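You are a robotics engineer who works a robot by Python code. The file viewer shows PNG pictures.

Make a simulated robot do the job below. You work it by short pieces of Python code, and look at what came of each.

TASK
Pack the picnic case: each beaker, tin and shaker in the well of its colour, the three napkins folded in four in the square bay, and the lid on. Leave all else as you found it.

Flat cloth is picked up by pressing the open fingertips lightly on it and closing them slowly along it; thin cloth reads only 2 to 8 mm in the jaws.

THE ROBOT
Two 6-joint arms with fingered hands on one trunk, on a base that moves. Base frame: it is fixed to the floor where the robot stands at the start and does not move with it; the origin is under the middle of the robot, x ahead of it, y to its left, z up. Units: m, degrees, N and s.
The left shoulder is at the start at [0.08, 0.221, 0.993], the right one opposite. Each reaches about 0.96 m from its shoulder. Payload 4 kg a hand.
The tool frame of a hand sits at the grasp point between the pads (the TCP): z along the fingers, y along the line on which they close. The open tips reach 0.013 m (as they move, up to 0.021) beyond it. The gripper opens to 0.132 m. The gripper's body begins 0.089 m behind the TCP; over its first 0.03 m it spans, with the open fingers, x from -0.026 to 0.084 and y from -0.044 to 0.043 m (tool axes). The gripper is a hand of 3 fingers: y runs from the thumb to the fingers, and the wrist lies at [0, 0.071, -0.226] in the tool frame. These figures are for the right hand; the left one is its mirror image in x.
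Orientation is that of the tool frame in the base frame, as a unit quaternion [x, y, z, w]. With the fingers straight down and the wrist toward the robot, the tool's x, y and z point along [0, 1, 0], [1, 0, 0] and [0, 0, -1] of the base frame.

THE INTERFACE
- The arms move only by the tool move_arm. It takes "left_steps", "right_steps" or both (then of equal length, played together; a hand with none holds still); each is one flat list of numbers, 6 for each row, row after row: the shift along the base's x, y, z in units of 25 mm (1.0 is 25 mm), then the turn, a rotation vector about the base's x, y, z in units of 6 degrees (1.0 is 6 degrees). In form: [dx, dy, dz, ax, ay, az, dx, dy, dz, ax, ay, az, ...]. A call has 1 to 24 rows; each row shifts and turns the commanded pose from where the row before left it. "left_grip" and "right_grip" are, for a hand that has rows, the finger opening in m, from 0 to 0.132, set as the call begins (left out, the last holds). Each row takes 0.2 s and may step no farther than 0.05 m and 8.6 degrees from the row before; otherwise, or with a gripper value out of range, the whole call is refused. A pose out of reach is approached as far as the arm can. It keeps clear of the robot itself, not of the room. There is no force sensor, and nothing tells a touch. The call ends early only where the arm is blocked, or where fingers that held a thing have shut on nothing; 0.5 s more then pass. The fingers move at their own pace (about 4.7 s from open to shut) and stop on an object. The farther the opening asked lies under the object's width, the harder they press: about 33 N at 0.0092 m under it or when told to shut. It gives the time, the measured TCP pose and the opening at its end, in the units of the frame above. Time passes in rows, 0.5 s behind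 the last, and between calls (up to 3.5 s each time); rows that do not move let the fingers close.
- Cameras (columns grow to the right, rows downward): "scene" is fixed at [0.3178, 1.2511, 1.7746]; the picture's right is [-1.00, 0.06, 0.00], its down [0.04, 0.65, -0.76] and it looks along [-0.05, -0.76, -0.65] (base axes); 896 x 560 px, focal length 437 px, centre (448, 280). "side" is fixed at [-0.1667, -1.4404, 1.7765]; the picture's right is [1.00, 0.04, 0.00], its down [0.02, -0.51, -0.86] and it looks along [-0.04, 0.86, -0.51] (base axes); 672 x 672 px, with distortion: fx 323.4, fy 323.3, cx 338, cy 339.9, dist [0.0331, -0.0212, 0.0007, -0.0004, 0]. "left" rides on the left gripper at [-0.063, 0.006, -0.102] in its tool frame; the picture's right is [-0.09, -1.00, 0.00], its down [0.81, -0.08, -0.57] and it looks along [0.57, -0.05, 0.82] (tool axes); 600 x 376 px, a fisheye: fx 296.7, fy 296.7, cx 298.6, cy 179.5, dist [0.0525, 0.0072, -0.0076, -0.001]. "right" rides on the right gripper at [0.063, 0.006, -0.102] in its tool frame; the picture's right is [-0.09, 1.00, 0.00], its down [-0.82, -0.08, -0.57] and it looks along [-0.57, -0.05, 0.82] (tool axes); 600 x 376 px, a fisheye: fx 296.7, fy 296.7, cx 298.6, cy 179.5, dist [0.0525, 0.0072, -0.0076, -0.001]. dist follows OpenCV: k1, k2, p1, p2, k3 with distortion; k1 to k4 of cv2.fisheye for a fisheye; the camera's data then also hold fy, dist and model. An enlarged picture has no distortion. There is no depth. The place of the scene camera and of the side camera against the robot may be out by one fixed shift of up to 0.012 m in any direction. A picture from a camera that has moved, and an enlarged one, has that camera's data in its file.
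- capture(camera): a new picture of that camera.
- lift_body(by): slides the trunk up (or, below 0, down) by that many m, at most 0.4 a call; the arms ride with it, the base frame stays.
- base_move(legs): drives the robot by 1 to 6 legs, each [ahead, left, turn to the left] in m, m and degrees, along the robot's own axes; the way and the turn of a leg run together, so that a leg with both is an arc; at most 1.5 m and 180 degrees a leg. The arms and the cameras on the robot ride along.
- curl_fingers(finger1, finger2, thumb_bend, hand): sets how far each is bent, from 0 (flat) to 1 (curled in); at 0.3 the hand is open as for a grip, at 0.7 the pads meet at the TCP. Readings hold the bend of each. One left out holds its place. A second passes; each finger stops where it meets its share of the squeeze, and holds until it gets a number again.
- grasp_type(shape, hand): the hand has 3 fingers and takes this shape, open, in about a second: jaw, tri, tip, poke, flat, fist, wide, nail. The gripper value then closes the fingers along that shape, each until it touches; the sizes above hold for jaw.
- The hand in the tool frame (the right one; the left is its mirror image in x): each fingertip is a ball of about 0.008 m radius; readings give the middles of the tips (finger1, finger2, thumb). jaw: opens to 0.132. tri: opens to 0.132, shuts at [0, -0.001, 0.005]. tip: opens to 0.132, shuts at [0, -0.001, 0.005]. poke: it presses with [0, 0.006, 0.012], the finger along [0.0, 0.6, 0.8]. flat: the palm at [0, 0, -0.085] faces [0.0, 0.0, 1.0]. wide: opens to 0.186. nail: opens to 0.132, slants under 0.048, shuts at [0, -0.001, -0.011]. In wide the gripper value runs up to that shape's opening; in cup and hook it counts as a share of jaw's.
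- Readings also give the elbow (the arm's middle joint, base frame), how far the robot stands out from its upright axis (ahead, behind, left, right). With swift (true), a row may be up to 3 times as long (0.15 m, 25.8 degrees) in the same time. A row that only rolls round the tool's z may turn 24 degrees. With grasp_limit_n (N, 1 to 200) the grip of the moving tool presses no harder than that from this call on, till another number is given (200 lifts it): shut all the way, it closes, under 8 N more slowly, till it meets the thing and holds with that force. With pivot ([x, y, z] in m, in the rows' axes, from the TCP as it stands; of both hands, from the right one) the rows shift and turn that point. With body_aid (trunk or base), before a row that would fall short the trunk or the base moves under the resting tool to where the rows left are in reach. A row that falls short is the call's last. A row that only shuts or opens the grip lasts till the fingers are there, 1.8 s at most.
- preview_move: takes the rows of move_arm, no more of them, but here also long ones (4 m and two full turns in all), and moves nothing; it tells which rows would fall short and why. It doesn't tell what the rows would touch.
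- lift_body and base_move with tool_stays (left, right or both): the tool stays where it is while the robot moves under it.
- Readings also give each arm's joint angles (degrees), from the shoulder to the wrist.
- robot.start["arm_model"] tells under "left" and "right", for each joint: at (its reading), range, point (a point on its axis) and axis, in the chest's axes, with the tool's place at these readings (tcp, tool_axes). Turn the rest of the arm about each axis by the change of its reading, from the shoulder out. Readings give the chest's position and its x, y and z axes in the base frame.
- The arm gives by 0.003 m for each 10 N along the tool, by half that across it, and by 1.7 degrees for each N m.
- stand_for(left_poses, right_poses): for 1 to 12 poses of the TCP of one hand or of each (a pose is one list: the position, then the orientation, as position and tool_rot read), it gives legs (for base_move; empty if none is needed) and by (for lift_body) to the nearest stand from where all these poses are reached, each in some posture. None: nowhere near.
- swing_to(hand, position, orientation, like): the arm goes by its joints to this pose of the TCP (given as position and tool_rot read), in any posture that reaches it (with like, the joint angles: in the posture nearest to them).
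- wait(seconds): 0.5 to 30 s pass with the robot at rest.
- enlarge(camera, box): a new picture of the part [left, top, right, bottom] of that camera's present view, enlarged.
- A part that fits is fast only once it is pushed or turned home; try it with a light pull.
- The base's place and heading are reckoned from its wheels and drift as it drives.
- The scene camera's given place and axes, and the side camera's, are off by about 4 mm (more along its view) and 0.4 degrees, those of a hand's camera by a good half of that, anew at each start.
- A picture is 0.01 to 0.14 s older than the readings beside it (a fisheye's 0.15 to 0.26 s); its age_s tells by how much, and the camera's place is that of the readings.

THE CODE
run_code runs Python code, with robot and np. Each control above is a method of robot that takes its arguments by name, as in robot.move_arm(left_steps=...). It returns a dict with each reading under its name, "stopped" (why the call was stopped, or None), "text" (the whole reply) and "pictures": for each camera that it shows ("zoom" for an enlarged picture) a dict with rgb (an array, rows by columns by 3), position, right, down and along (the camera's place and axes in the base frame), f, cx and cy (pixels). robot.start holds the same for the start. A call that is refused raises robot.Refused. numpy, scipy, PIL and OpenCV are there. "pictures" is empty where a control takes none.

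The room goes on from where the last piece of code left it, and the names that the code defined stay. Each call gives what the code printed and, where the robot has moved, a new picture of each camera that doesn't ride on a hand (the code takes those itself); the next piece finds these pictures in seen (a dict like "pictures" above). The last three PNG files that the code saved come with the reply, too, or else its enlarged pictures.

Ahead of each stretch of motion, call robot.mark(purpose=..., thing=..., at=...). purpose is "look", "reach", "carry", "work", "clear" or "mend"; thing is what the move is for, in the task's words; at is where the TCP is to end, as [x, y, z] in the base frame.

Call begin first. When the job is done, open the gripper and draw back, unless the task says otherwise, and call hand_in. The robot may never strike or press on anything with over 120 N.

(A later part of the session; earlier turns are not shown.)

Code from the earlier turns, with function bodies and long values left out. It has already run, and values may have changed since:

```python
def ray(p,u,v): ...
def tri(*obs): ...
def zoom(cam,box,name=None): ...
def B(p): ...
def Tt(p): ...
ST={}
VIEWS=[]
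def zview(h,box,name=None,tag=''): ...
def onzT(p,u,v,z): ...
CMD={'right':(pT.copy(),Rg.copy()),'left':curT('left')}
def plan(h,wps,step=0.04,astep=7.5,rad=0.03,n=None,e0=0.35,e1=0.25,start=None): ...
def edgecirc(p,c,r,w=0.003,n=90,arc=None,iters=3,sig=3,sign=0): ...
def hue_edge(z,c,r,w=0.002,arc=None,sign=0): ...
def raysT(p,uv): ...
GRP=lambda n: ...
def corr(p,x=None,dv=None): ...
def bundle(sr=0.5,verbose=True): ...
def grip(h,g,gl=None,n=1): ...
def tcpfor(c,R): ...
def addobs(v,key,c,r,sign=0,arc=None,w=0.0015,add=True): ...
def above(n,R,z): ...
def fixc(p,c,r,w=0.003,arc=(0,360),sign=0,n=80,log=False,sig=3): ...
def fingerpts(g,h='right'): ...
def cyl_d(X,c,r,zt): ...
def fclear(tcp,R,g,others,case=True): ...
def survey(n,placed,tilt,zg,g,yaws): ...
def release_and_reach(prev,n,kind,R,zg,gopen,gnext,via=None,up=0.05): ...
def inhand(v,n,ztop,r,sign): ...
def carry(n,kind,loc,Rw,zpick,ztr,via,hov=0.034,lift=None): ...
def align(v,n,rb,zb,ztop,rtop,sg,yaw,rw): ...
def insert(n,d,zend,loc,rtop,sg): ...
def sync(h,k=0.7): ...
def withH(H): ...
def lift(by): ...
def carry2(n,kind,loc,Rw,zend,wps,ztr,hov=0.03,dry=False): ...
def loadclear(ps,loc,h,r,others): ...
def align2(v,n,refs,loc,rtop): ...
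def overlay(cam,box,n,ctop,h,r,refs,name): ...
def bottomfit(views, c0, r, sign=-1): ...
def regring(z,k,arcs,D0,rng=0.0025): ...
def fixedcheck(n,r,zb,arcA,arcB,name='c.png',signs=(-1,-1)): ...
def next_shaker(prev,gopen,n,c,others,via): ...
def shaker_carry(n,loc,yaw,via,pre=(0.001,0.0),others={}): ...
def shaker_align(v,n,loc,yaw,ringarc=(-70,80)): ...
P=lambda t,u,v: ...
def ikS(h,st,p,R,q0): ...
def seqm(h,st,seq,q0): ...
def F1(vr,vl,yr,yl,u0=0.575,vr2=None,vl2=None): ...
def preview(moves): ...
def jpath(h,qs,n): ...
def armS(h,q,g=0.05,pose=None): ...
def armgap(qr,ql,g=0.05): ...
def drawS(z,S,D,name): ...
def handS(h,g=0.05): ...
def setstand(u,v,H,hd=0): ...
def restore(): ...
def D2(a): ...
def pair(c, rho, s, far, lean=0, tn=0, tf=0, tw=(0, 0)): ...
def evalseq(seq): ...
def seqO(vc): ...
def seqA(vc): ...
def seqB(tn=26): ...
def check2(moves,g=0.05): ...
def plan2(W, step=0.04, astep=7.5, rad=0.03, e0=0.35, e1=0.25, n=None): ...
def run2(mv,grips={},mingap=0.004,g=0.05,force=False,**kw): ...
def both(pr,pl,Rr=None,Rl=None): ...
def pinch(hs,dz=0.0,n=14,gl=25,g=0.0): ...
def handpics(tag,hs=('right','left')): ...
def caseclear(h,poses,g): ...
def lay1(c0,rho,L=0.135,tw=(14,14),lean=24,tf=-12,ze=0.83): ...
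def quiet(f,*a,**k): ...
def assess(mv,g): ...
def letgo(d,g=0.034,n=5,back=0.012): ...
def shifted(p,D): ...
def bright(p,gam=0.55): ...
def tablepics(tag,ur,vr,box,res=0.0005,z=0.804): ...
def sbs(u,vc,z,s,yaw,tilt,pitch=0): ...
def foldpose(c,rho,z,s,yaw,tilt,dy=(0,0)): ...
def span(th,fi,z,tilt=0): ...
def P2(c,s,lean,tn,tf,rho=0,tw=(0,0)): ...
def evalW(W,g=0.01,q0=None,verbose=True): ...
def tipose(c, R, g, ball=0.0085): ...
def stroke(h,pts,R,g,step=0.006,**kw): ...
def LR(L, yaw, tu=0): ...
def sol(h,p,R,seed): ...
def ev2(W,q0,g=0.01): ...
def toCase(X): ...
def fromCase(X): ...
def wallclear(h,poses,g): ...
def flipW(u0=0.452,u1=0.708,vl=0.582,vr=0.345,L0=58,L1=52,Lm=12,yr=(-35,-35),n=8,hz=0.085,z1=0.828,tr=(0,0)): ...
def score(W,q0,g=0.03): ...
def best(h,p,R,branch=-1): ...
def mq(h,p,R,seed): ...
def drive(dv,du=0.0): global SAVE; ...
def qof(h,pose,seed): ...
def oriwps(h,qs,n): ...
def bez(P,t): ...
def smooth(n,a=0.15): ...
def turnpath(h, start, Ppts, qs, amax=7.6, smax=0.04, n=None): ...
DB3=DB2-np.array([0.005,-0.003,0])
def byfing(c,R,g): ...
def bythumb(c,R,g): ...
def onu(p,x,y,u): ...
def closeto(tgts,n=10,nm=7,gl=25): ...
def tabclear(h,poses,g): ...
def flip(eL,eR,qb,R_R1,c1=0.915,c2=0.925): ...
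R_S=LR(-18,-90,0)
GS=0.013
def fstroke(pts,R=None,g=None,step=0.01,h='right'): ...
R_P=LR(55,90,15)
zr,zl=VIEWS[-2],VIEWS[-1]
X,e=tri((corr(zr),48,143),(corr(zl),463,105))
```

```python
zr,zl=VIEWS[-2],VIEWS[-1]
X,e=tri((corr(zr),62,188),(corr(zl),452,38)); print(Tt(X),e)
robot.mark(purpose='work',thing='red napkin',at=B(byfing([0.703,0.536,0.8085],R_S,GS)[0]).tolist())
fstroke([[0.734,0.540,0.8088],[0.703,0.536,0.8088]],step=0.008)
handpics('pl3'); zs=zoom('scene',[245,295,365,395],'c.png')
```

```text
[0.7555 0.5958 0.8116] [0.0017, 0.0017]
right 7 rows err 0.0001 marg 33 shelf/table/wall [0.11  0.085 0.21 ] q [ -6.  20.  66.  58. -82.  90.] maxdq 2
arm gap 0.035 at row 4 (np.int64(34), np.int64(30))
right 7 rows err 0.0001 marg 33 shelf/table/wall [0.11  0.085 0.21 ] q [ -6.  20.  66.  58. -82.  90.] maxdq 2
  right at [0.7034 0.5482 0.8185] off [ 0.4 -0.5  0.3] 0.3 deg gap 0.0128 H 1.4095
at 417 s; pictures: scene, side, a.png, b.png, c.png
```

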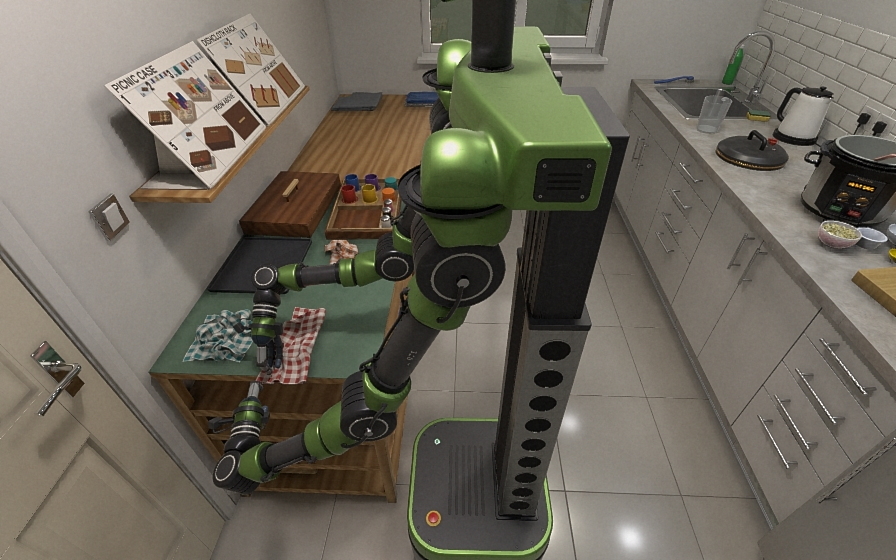

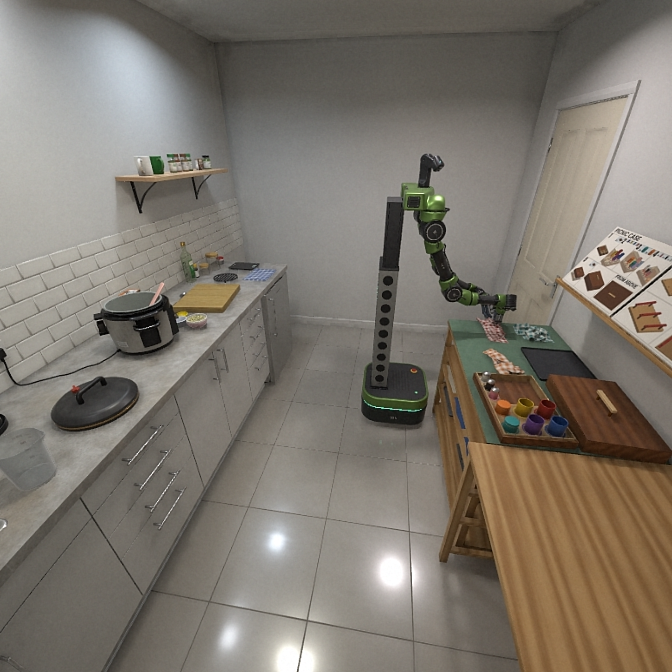

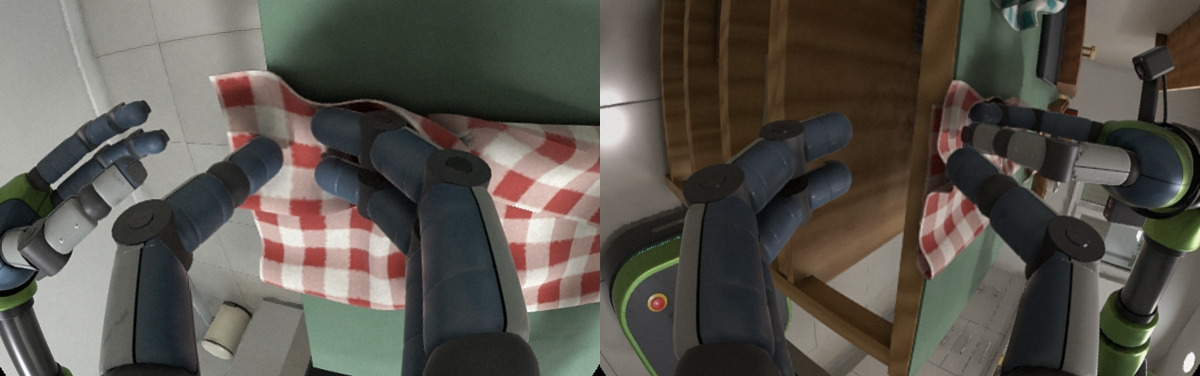

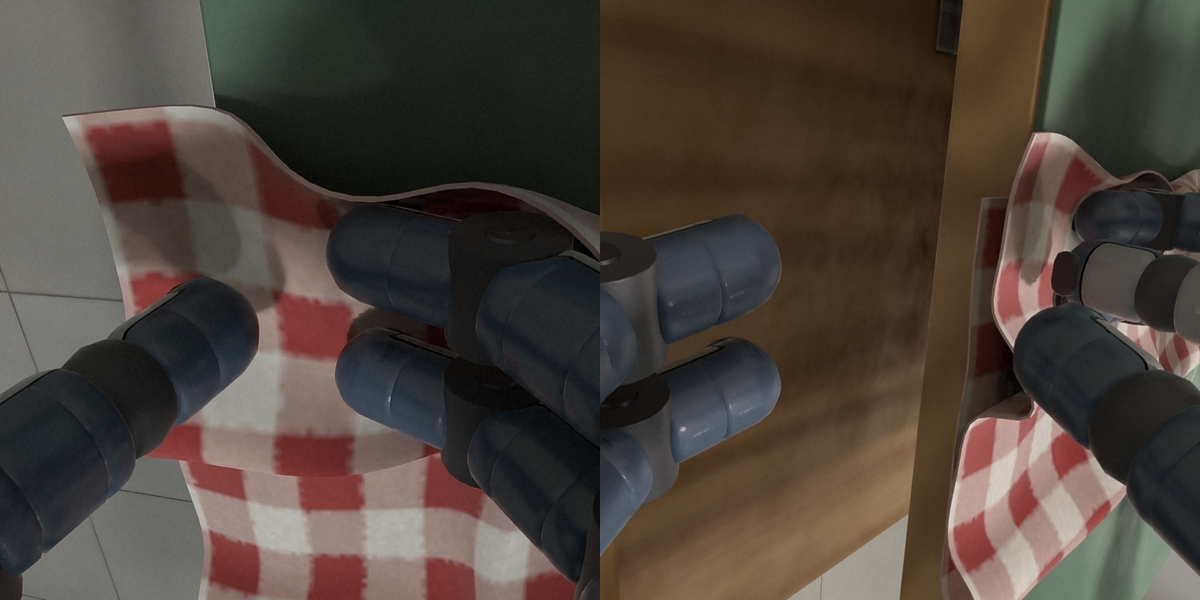

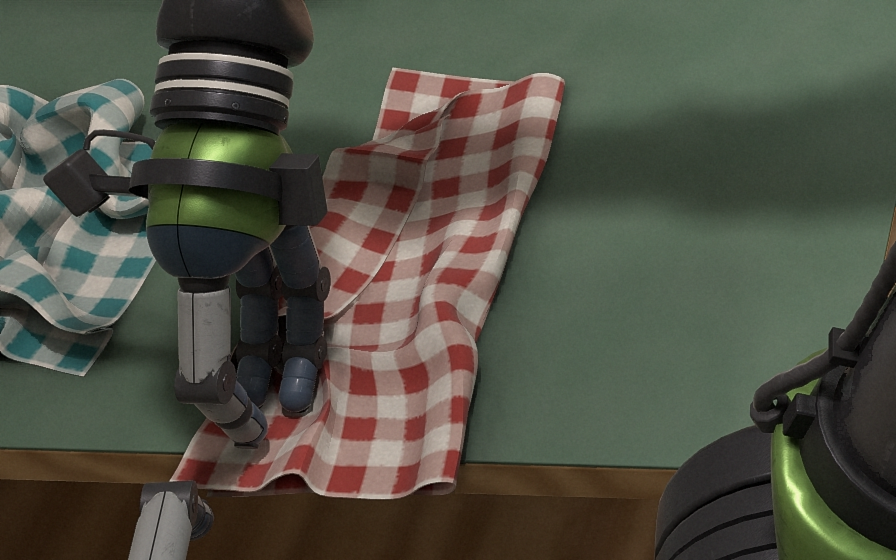

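```python
print(ST['right_position'],CMD['right'][0],CMD['left'][0])
zr,zl=VIEWS[-2],VIEWS[-1]
X,e=tri((corr(zr),63,117),(corr(zl),433,133)); print('top corner',Tt(X),e)
for z in (0.794,0.797,0.80): print('bottom corner',onzT(corr(zl),382,198,z).round(4))
for v in (0.584,):
    for a in [(382,198),(365,420),(350,530),(360,598),(345,560),(400,335),(432,405)]:
        o,d=ray(corr(zl),*a); o=Tt(o); d=Tt(d); print(a,(o+d*(v-o[1])/d[1]).round(4))
z2=zview('left',[250,40,400,290],'a.png'); z3=zview('right',[190,40,430,340],'b.png')
zs=zoom('scene',[250,355,320,395],'c.png')
```

```text
[0.7569, 0.4717, 0.8185] [0.703  0.5487 0.8182] [0.7   0.65  0.815]
top corner [0.7367 0.5892 0.8078] [0.0012, 0.0012]
bottom corner [0.7195 0.5818 0.794 ]
bottom corner [0.7201 0.5878 0.797 ]
bottom corner [0.7206 0.5938 0.8   ]
(382, 198) [0.7197 0.584  0.7951]
(365, 420) [0.6622 0.584  0.7984]
(350, 530) [0.6284 0.584  0.7982]
(360, 598) [0.6083 0.584  0.8042]
(345, 560) [0.6183 0.584  0.7979]
(400, 335) [0.6874 0.584  0.8049]
(432, 405) [0.6717 0.584  0.8162]
at 417 s; pictures: a.png, b.png, c.png
```

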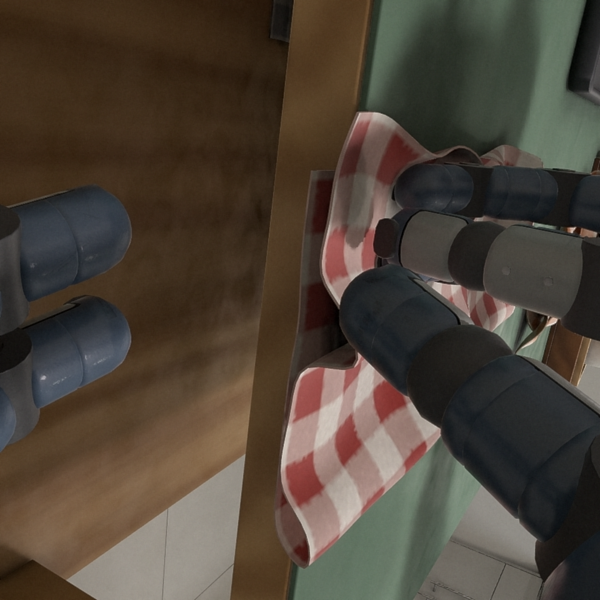

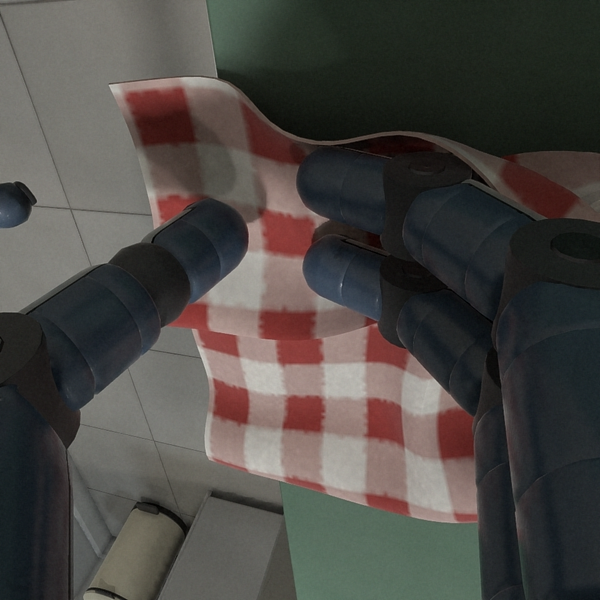

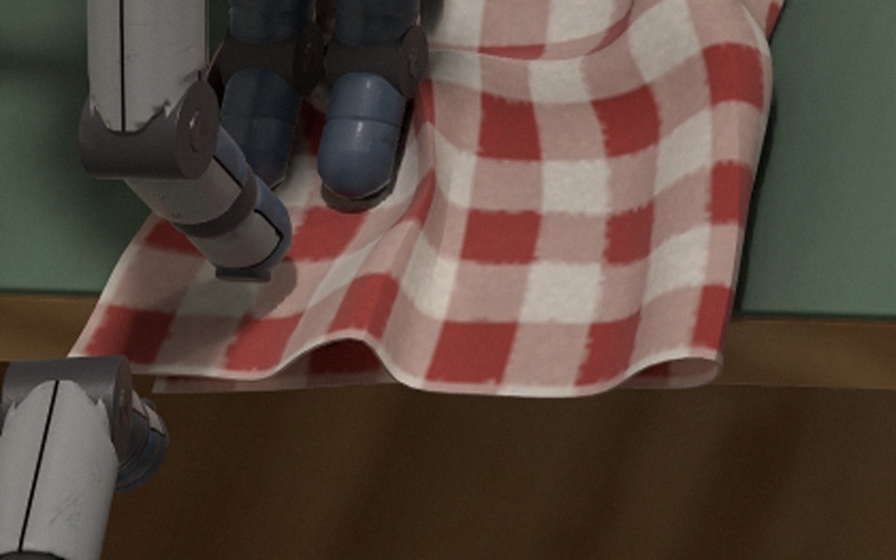

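```python
robot.mark(purpose='work',thing='red napkin',at=B(byfing([0.628,0.542,0.815],R_S,GS)[0]).tolist())
pr=plan('right',[byfing([0.6885,0.5345,0.8088],R_S,GS)],step=0.008)
pr+=plan('right',[byfing(p,R_S,GS) for p in ([0.6885,0.5345,0.838],[0.630,0.540,0.840],[0.628,0.542,0.816])],start=pr[-1],step=0.03,rad=0.012)
gp,Q=check2({'right':pr},0.026)
CL=np.array([0.706,0.5765,0.798])
q0={'right':Q['right'][-1],'left':Q['left'][-1]}
ev2([{'right':pr[-1],'left':byfing(CL+[0,0,-0.014],R_P,0.04)},{'right':pr[-1],'left':byfing(CL,R_P,0.04)},{'right':pr[-1],'left':byfing(CL,R_P,0.0)}],q0,0.04)
print(tabclear('left',[byfing(CL+[0,0,-0.014],R_P,0.04),byfing(CL,R_P,0.04)],0.04),tabclear('left',[byfing(CL,R_P,0.002)],0.002))
run2({'right':pr},{},g=0.026,force=True)
handpics('pl4'); zs=zoom('scene',[245,295,365,395],'c.png')
```

```text
right 10 rows err 0.0001 marg 29 shelf/table/wall [0.135 0.085 0.243] q [ -8.   8.  85.  58. -84.  96.] maxdq 6
arm gap 0.036 at row 0 (np.int64(34), np.int64(30))
r e0.000 m31 [-8, 8, 85, 58, -84, 96] c[0.19, 0.09, 0.32] l e0.000 m33 [-2, 21, 41, 101, -82, 52] c[0.44, 0.07, 0.27] gap 0.029 39 45
r e0.000 m31 [-8, 8, 85, 58, -84, 96] c[0.19, 0.09, 0.32] l e0.000 m34 [-2, 19, 47, 101, -81, 56] c[0.44, 0.08, 0.27] gap 0.030 39 45
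r e0.000 m31 [-8, 8, 85, 58, -84, 96] c[0.19, 0.09, 0.32] l e0.000 m32 [-1, 21, 40, 101, -83, 51] c[0.45, 0.08, 0.27] gap 0.035 38 42
[-0.002, -0.002] [-0.002]
right 10 rows err 0.0001 marg 29 shelf/table/wall [0.135 0.085 0.243] q [ -8.   8.  85.  58. -84.  96.] maxdq 6
arm gap 0.036 at row 0 (np.int64(34), np.int64(30))
right 10 rows err 0.0001 marg 29 shelf/table/wall [0.135 0.085 0.243] q [ -8.   8.  85.  58. -84.  96.] maxdq 6
  right at [0.6276 0.5541 0.8251] off [-0.4 -0.6 -0.3] 0.2 deg gap 0.0134 H 1.4095
at 420 s; pictures: scene, side, a.png, b.png, c.png
```

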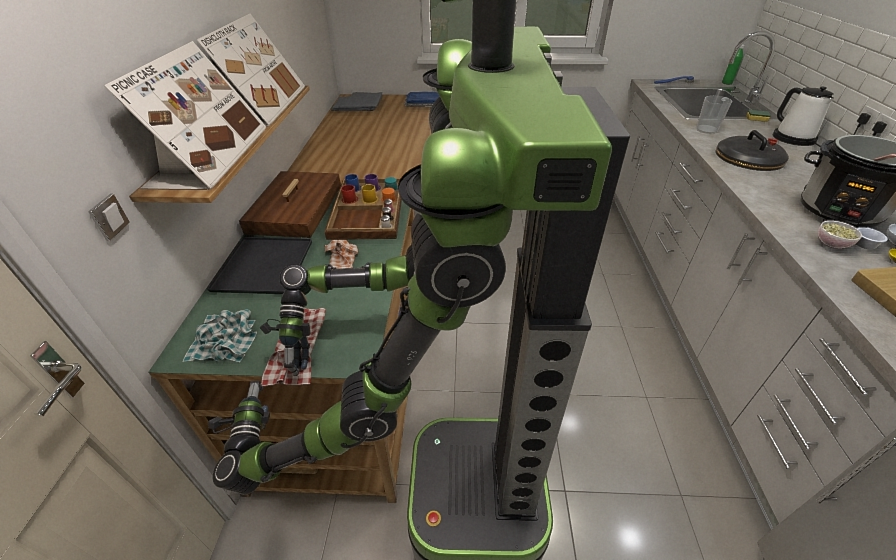

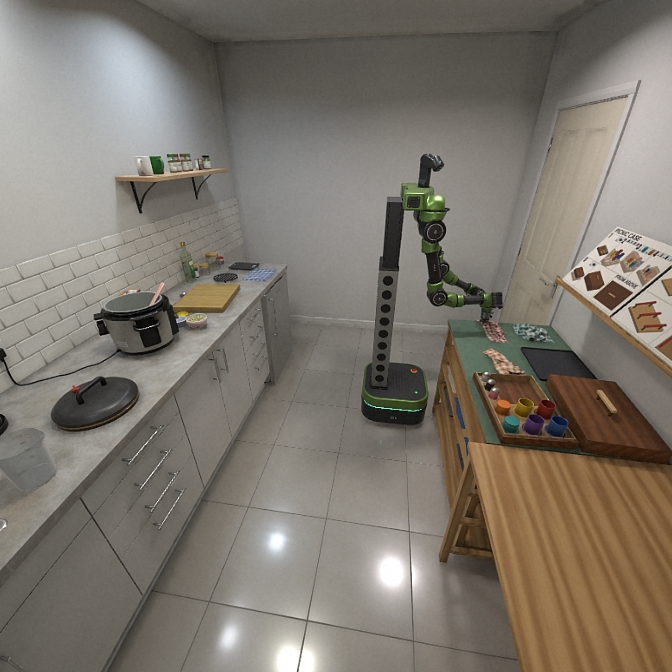

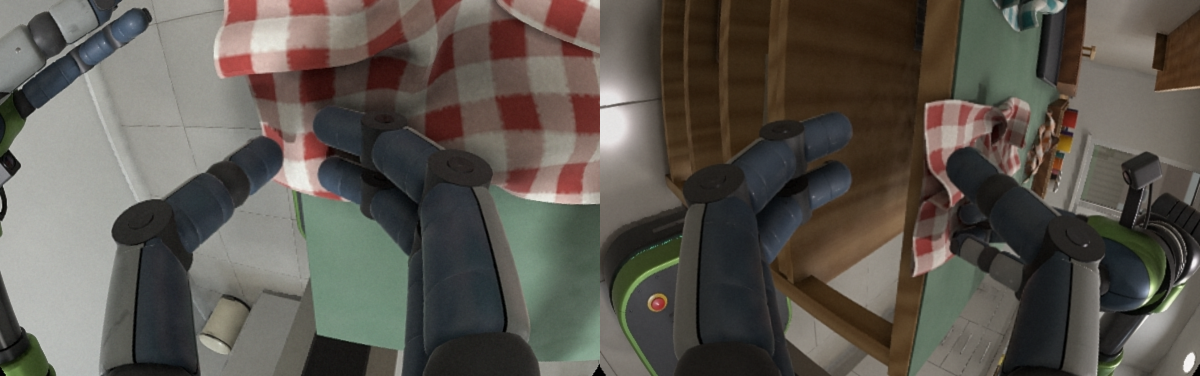

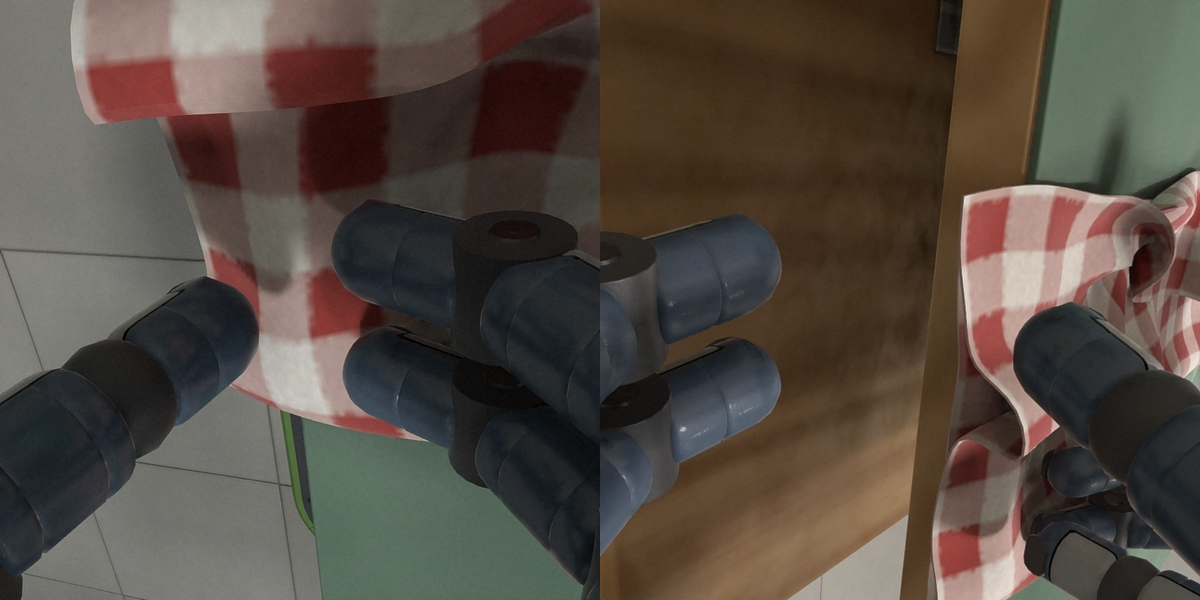

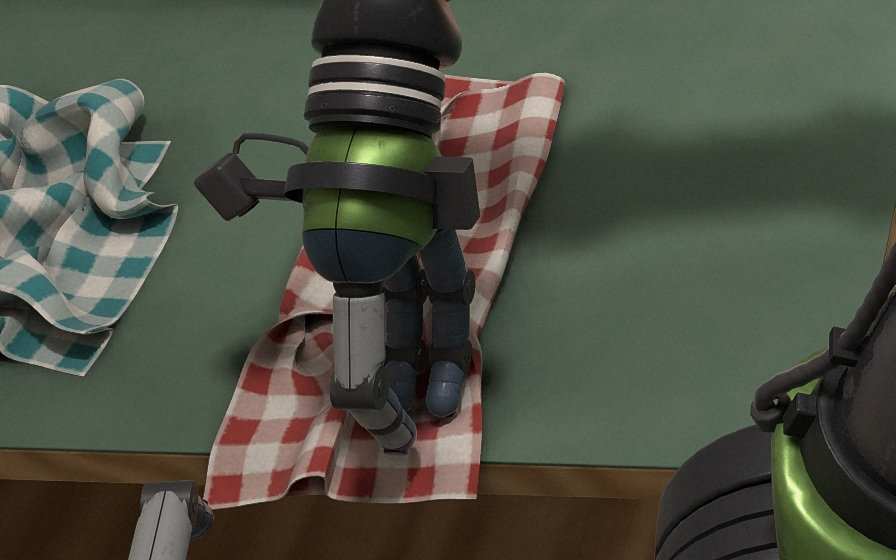

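```python
CL=np.array([0.706,0.579,0.798])
robot.mark(purpose='reach',thing='red napkin',at=B(byfing(CL,R_P,0.0)[0]).tolist())
pl=plan('left',[byfing(CL+[0,0.035,-0.019],R_P,0.04),byfing(CL+[0,0,-0.018],R_P,0.04),byfing(CL,R_P,0.04)],step=0.025,rad=0.006)
print(tabclear('left',pl,0.04))
run2({'left':pl},{},g=0.04,force=True)
handpics('cl1'); zs=zoom('scene',[250,355,320,395],'c.png')
```

```text
[0.054, 0.039, 0.021, 0.015, 0.002, 0.001, 0.001]
left 7 rows err 0.0000 marg 25 shelf/table/wall [0.437 0.071 0.268] q [ -2.  19.  47. 101. -81.  56.] maxdq 5
arm gap 0.032 at row 5 (np.int64(39), np.int64(45))
left 7 rows err 0.0000 marg 25 shelf/table/wall [0.437 0.071 0.268] q [ -2.  19.  47. 101. -81.  56.] maxdq 5
  left at [0.7047 0.5669 0.824 ] off [ 0.   0.3 -0.1] 0.3 deg gap 0.0394 H 1.4095
at 421 s; pictures: scene, side, a.png, b.png, c.png
```

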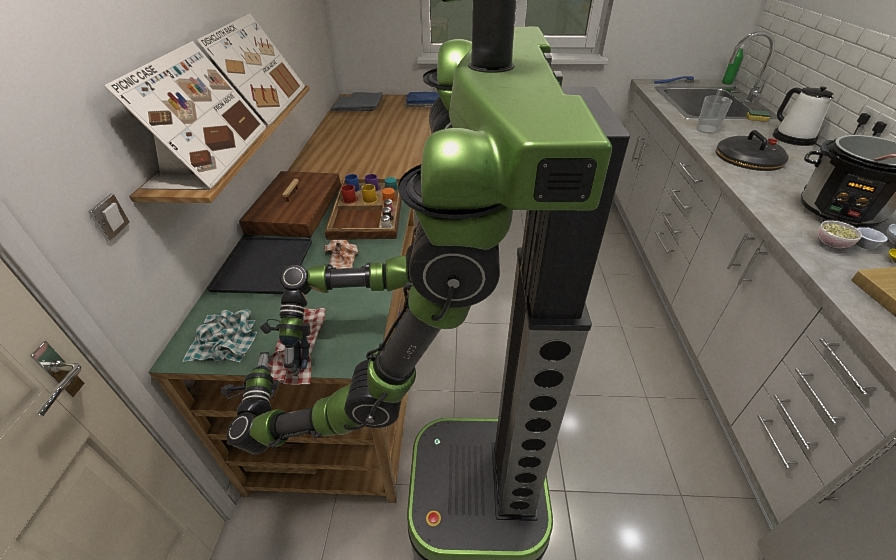

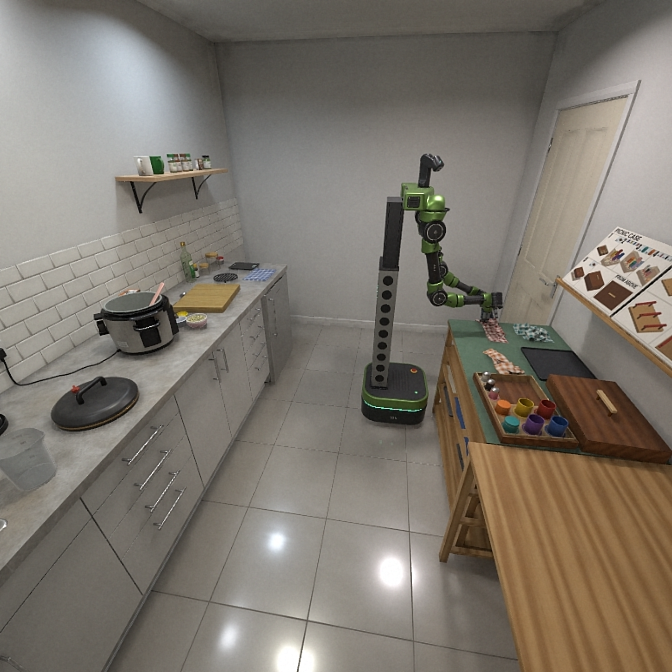

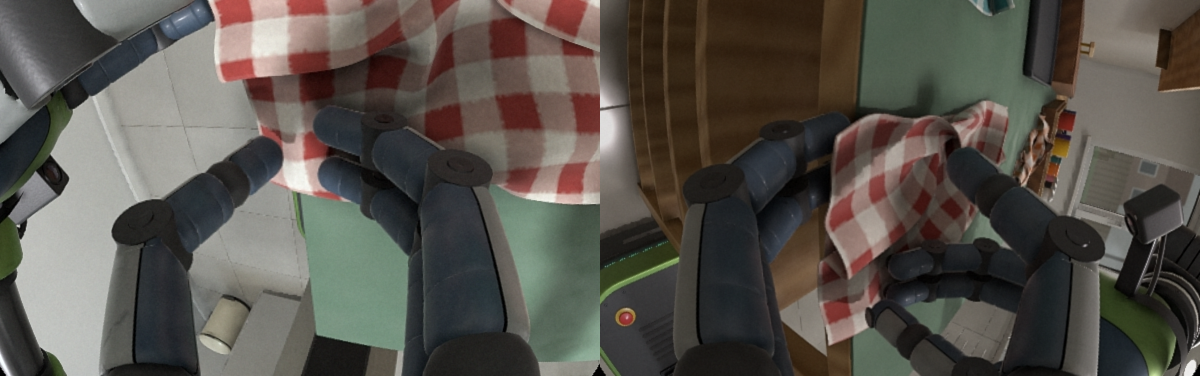

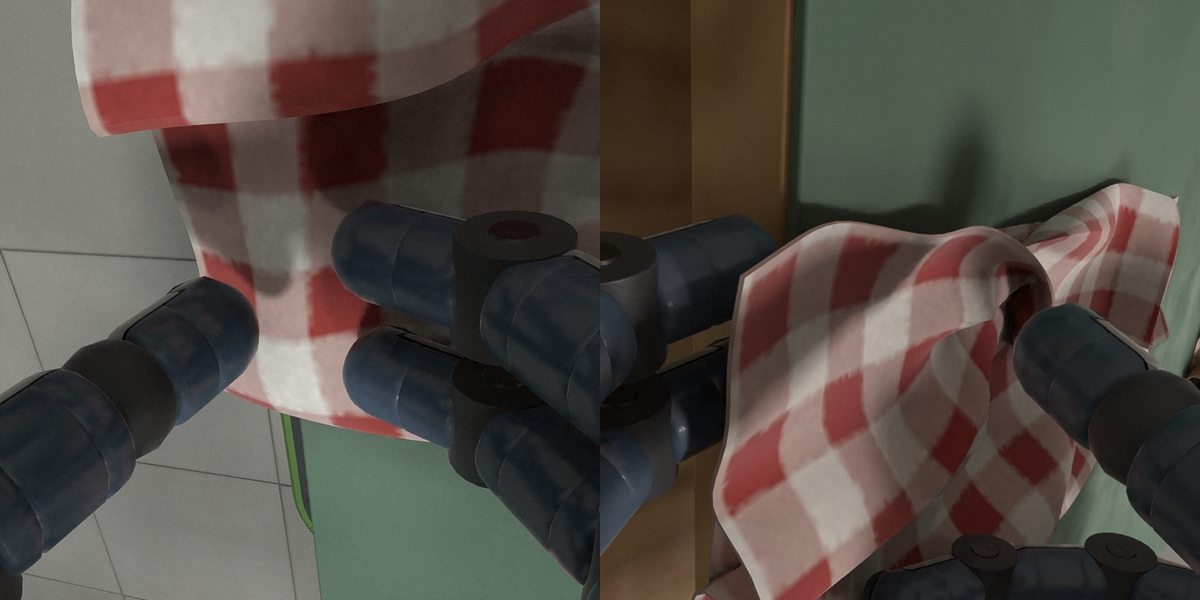

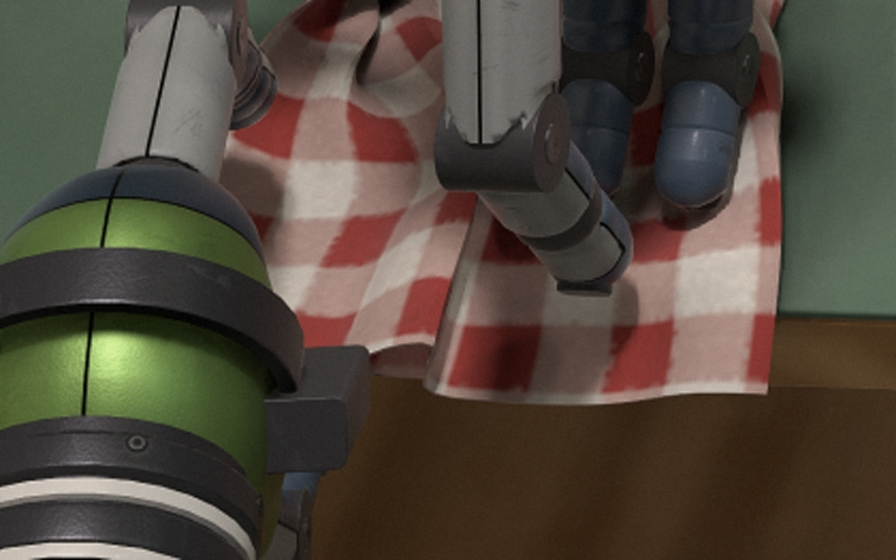

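```python
closeto({'left':byfing(CL+[0,0,0.001],R_P,0.002)})
handpics('cl2'); zs=zoom('scene',[250,355,320,395],'c.png')
```

```text
left 10 rows err 0.0000 marg 32 shelf/table/wall [0.44  0.08  0.268] q [ -1.  21.  41. 101. -83.  52.] maxdq 1
  left at [0.7049 0.5771 0.8097] off [ 0.2 -0.4  0.1] 0.3 deg gap 0.0 H 1.4095
left [[-0.0116, 0.0059, 0.006], [0.0116, 0.0099, 0.0036], [0.0004, -0.0033, 0.004]]
at 424 s; pictures: scene, side, a.png, b.png, c.png
```

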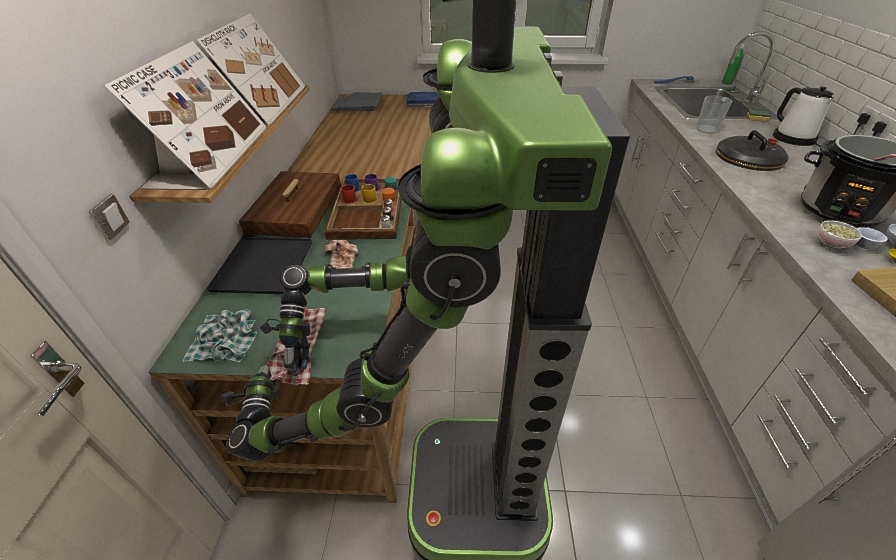

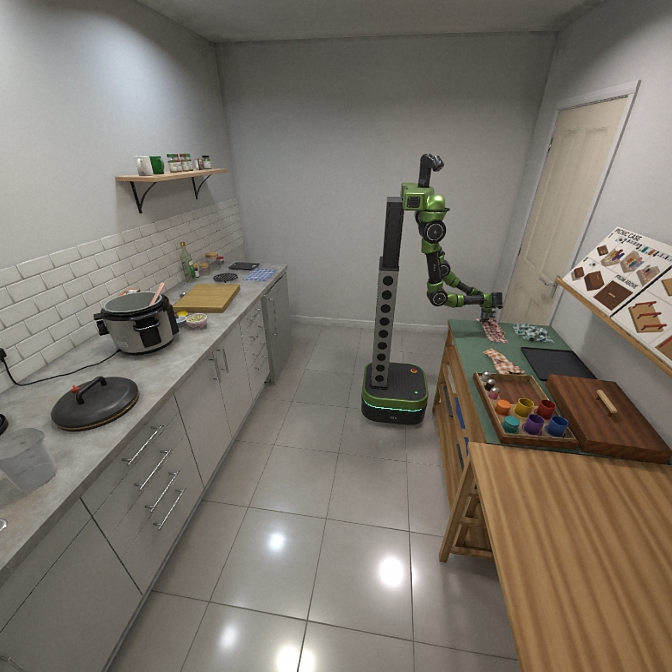

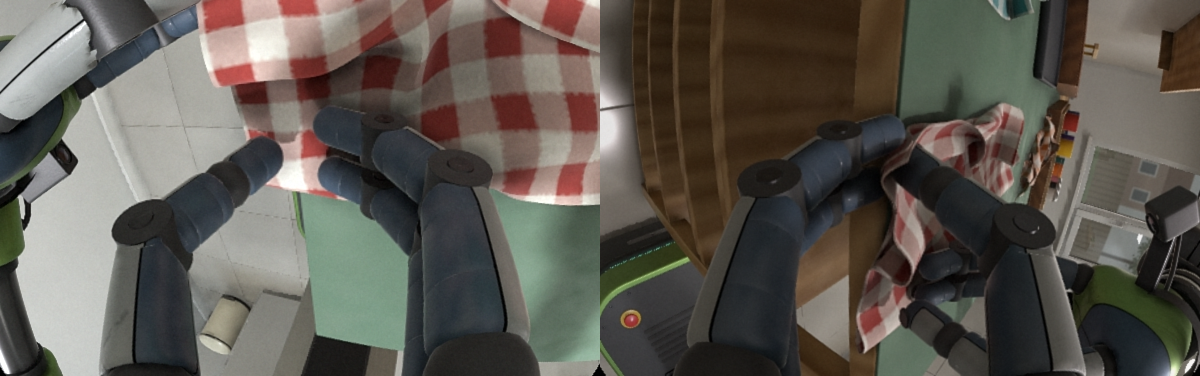

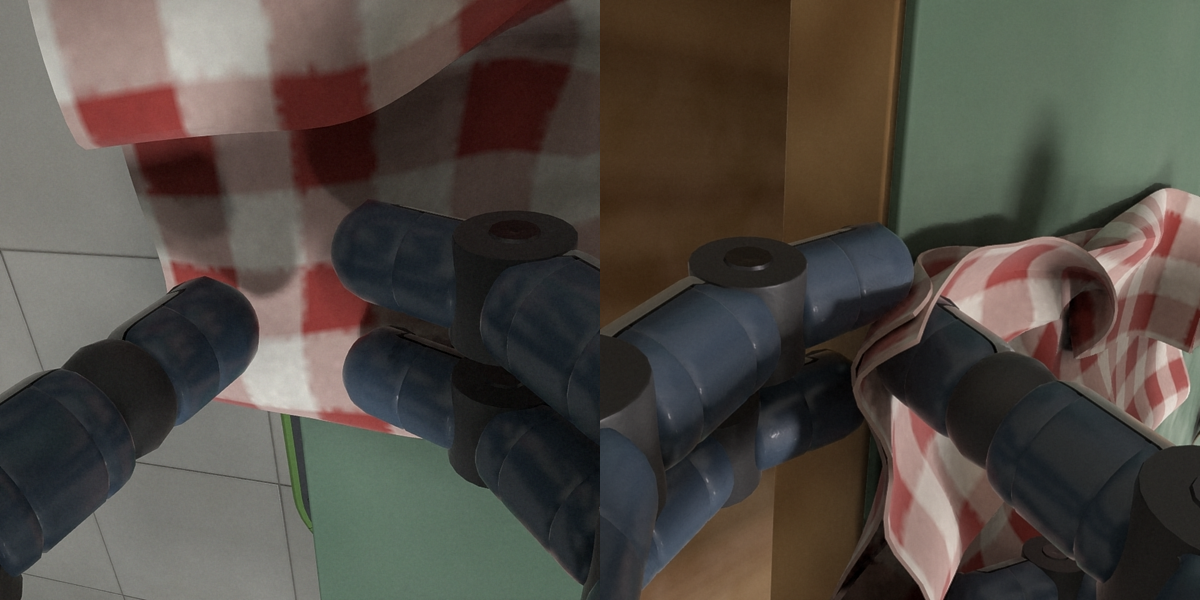

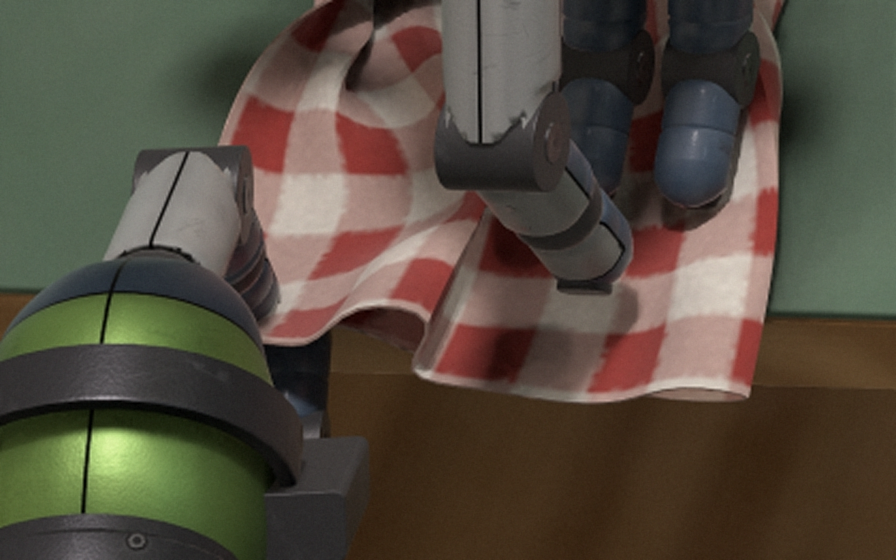

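```python
robot.mark(purpose='work',thing='red napkin',at=B(byfing([0.596,0.546,0.83],R_S,GS)[0]).tolist())
fstroke([[0.631,0.544,0.8090],[0.597,0.546,0.8090]],step=0.009)
handpics('cl3'); zs=zoom('scene',[250,355,320,395],'c.png')
```

```text
right 7 rows err 0.0001 marg 32 shelf/table/wall [0.195 0.085 0.314] q [ -9.   3.  89.  57. -83.  97.] maxdq 2
arm gap 0.033 at row 0 (np.int64(39), np.int64(41))
right 7 rows err 0.0001 marg 32 shelf/table/wall [0.195 0.085 0.314] q [ -9.   3.  89.  57. -83.  97.] maxdq 2
  right at [0.5967 0.5582 0.8186] off [-0.3 -0.5  0.2] 0.2 deg gap 0.0132 H 1.4095
at 426 s; pictures: scene, side, a.png, b.png, c.png
```

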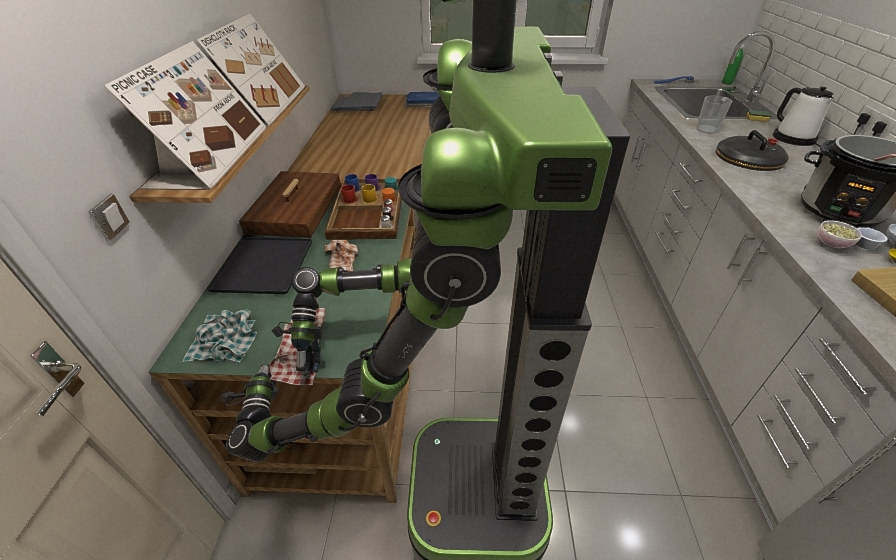

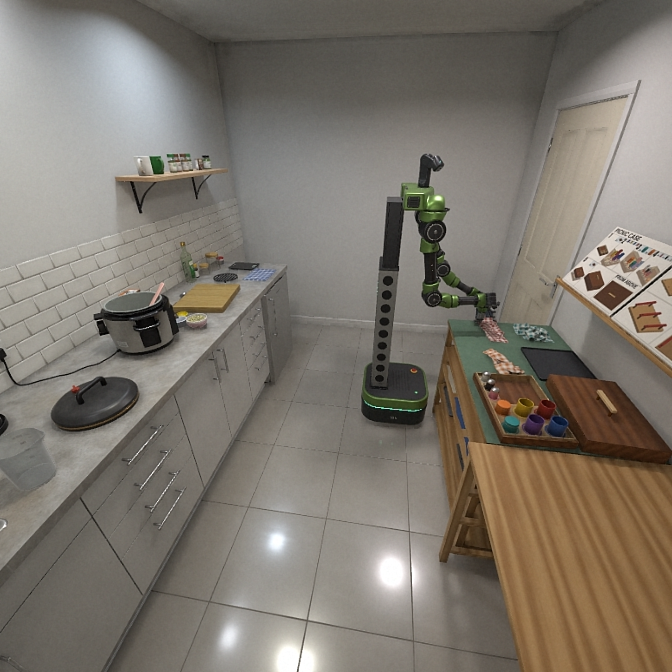

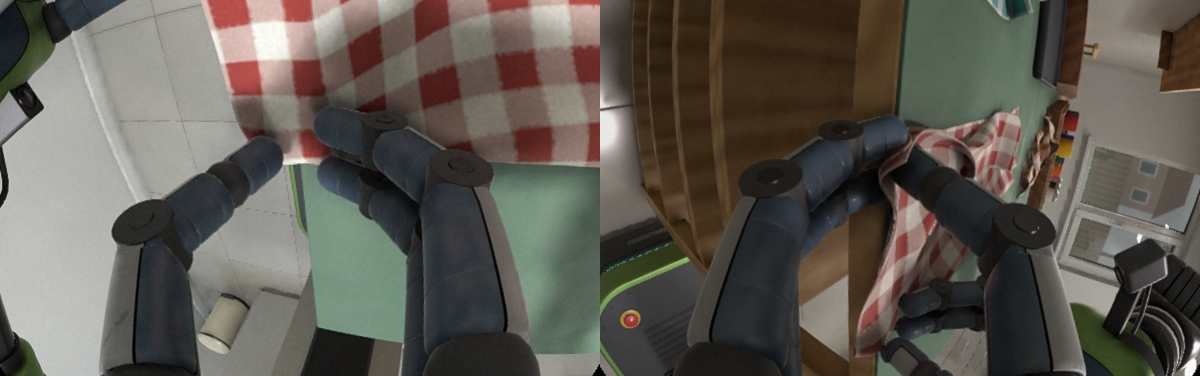

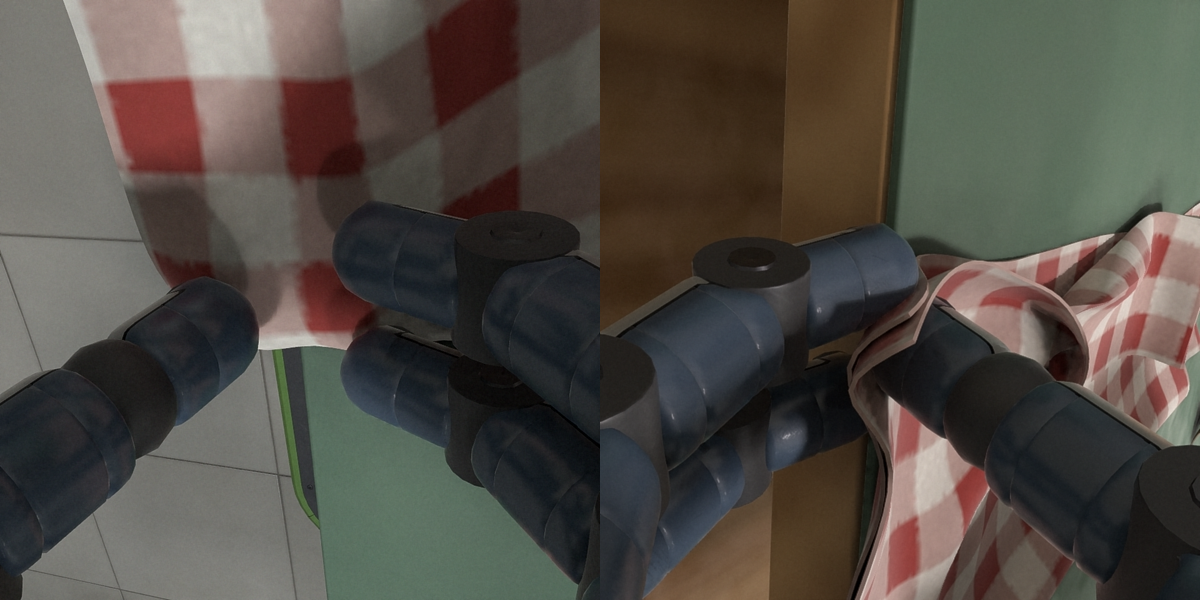

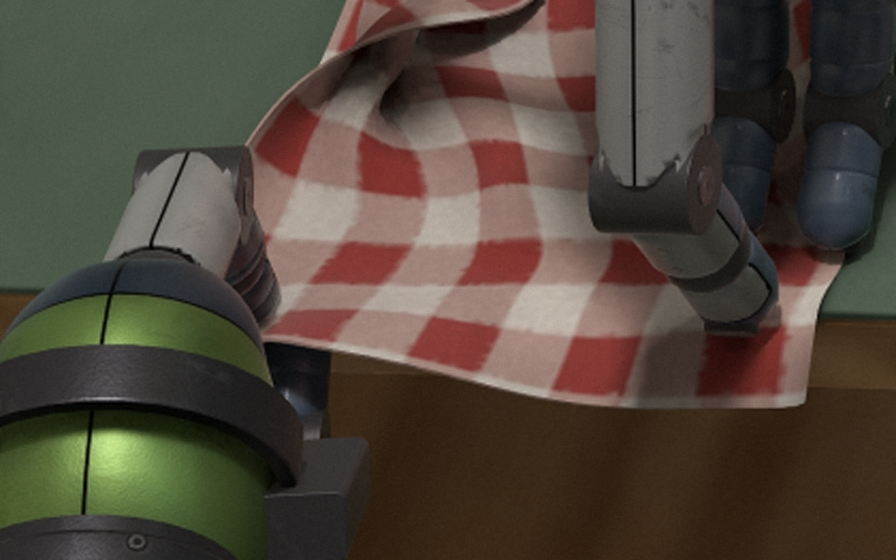

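```python
zr=VIEWS[-2]; 
zs_=shifted(zs,DB3)
print('fold tip',onzT(zs_,803,403,0.798).round(4),onzT(zs_,640,405,0.798).round(4), onzT(corr(zr),300,347,0.802).round(4),onzT(corr(zr),150,260,0.798).round(4))
for tu in (35,43,50):
    R_N=LR(55,-90,tu); CN=np.array([0.597,0.579,0.798])
    W=[(np.array([0.585,0.575,0.865]),LR(0,-90,10)),bythumb(CN+[-0.025,0.05,0.0],R_N,0.04),bythumb(CN+[-0.01,0.035,-0.019],R_N,0.04),bythumb(CN+[0,0,-0.018],R_N,0.04),bythumb(CN,R_N,0.04)]
    pr=plan('right',W,step=0.035,rad=0.012)
    gp,Q=check2({'right':pr},0.04); print(tu,tabclear('right',pr,0.04))
    ev2([{'right':bythumb(CN,R_N,0.002),'left':CMD['left']}],{h:Q[h][-1] for h in Q},0.004)
```

```text
fold tip [0.5849 0.5854 0.798 ] [0.6188 0.5873 0.798 ] [0.5863 0.5646 0.802 ] [0.601  0.5953 0.798 ]
right 16 rows err 0.0000 marg 33 shelf/table/wall [0.23  0.056 0.351] q [-50.   6.  81. -26. -78. 118.] maxdq 9
arm gap -0.024 at row 11 (np.int64(69), np.int64(71))
35 [0.003, 0.017, 0.035, 0.044, 0.044, 0.042, 0.04, 0.038, 0.037, 0.036, 0.036, 0.036, 0.014, 0.011, 0.003, 0.003]
r e0.000 m39 [-51, 8, 76, -27, -76, 120] c[0.49, 0.06, 0.42] l e0.000 m31 [-1, 21, 41, 101, -83, 52] c[0.45, 0.08, 0.27] gap 0.009 69 72
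right 16 rows err 0.0000 marg 33 shelf/table/wall [0.231 0.045 0.351] q [-51.   2.  84. -29. -72. 115.] maxdq 9
arm gap -0.000 at row 11 (np.int64(69), np.int64(71))
43 [0.003, 0.018, 0.037, 0.044, 0.044, 0.042, 0.04, 0.038, 0.036, 0.035, 0.035, 0.035, 0.015, 0.01, 0.003, 0.003]
r e0.000 m44 [-52, 4, 79, -30, -70, 118] c[0.5, 0.05, 0.44] l e0.000 m31 [-1, 21, 41, 101, -83, 52] c[0.45, 0.08, 0.27] gap 0.029 55 63
right 17 rows err 0.0000 marg 33 shelf/table/wall [0.23  0.035 0.351] q [-52.  -2.  86. -32. -66. 113.] maxdq 9
arm gap 0.018 at row 11 (np.int64(69), np.int64(81))
50 [0.003, 0.017, 0.035, 0.043, 0.044, 0.042, 0.04, 0.038, 0.036, 0.035, 0.034, 0.034, 0.034, 0.012, 0.01, 0.003, 0.003]
r e0.000 m50 [-53, 0, 81, -33, -65, 116] c[0.51, 0.04, 0.45] l e0.000 m31 [-1, 21, 41, 101, -83, 52] c[0.45, 0.08, 0.27] gap 0.045 55 63
at 426 s; pictures: none, as the robot has not moved
```

```python
R_N=LR(55,-90,50); CN=np.array([0.600,0.578,0.798])
W=[(np.array([0.585,0.570,0.860]),LR(0,-90,10)),bythumb(CN+[-0.03,0.045,0.0],R_N,0.04),bythumb(CN+[-0.015,0.032,-0.020],R_N,0.04),bythumb(CN+[0,0,-0.019],R_N,0.04),bythumb(CN,R_N,0.04)]
pr=plan('right',W,step=0.035,rad=0.012)
robot.mark(purpose='reach',thing='red napkin',at=B(pr[-1][0]).tolist())
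run2({'right':pr[:3]},{},g=0.04,force=True) if False else None
print(tabclear('right',pr,0.04))
run2({'right':pr},{'right':0.04},g=0.04,force=True)
handpics('cl4'); zs=zoom('scene',[250,355,320,395],'c.png')
```

```text
[0.002, 0.015, 0.031, 0.038, 0.039, 0.038, 0.037, 0.036, 0.034, 0.033, 0.032, 0.032, 0.032, 0.011, 0.009, 0.002, 0.002]
right 17 rows err 0.0000 marg 33 shelf/table/wall [0.231 0.034 0.351] q [-52.  -1.  86. -32. -66. 113.] maxdq 8
arm gap 0.024 at row 11 (np.int64(69), np.int64(81))
right 17 rows err 0.0000 marg 33 shelf/table/wall [0.231 0.034 0.351] q [-52.  -1.  86. -32. -66. 113.] maxdq 8
  right at [0.5969 0.5636 0.8223] off [-0.1 -0.2 -0.5] 0.1 deg gap 0.0405 H 1.4095
at 430 s; pictures: scene, side, a.png, b.png, c.png
```

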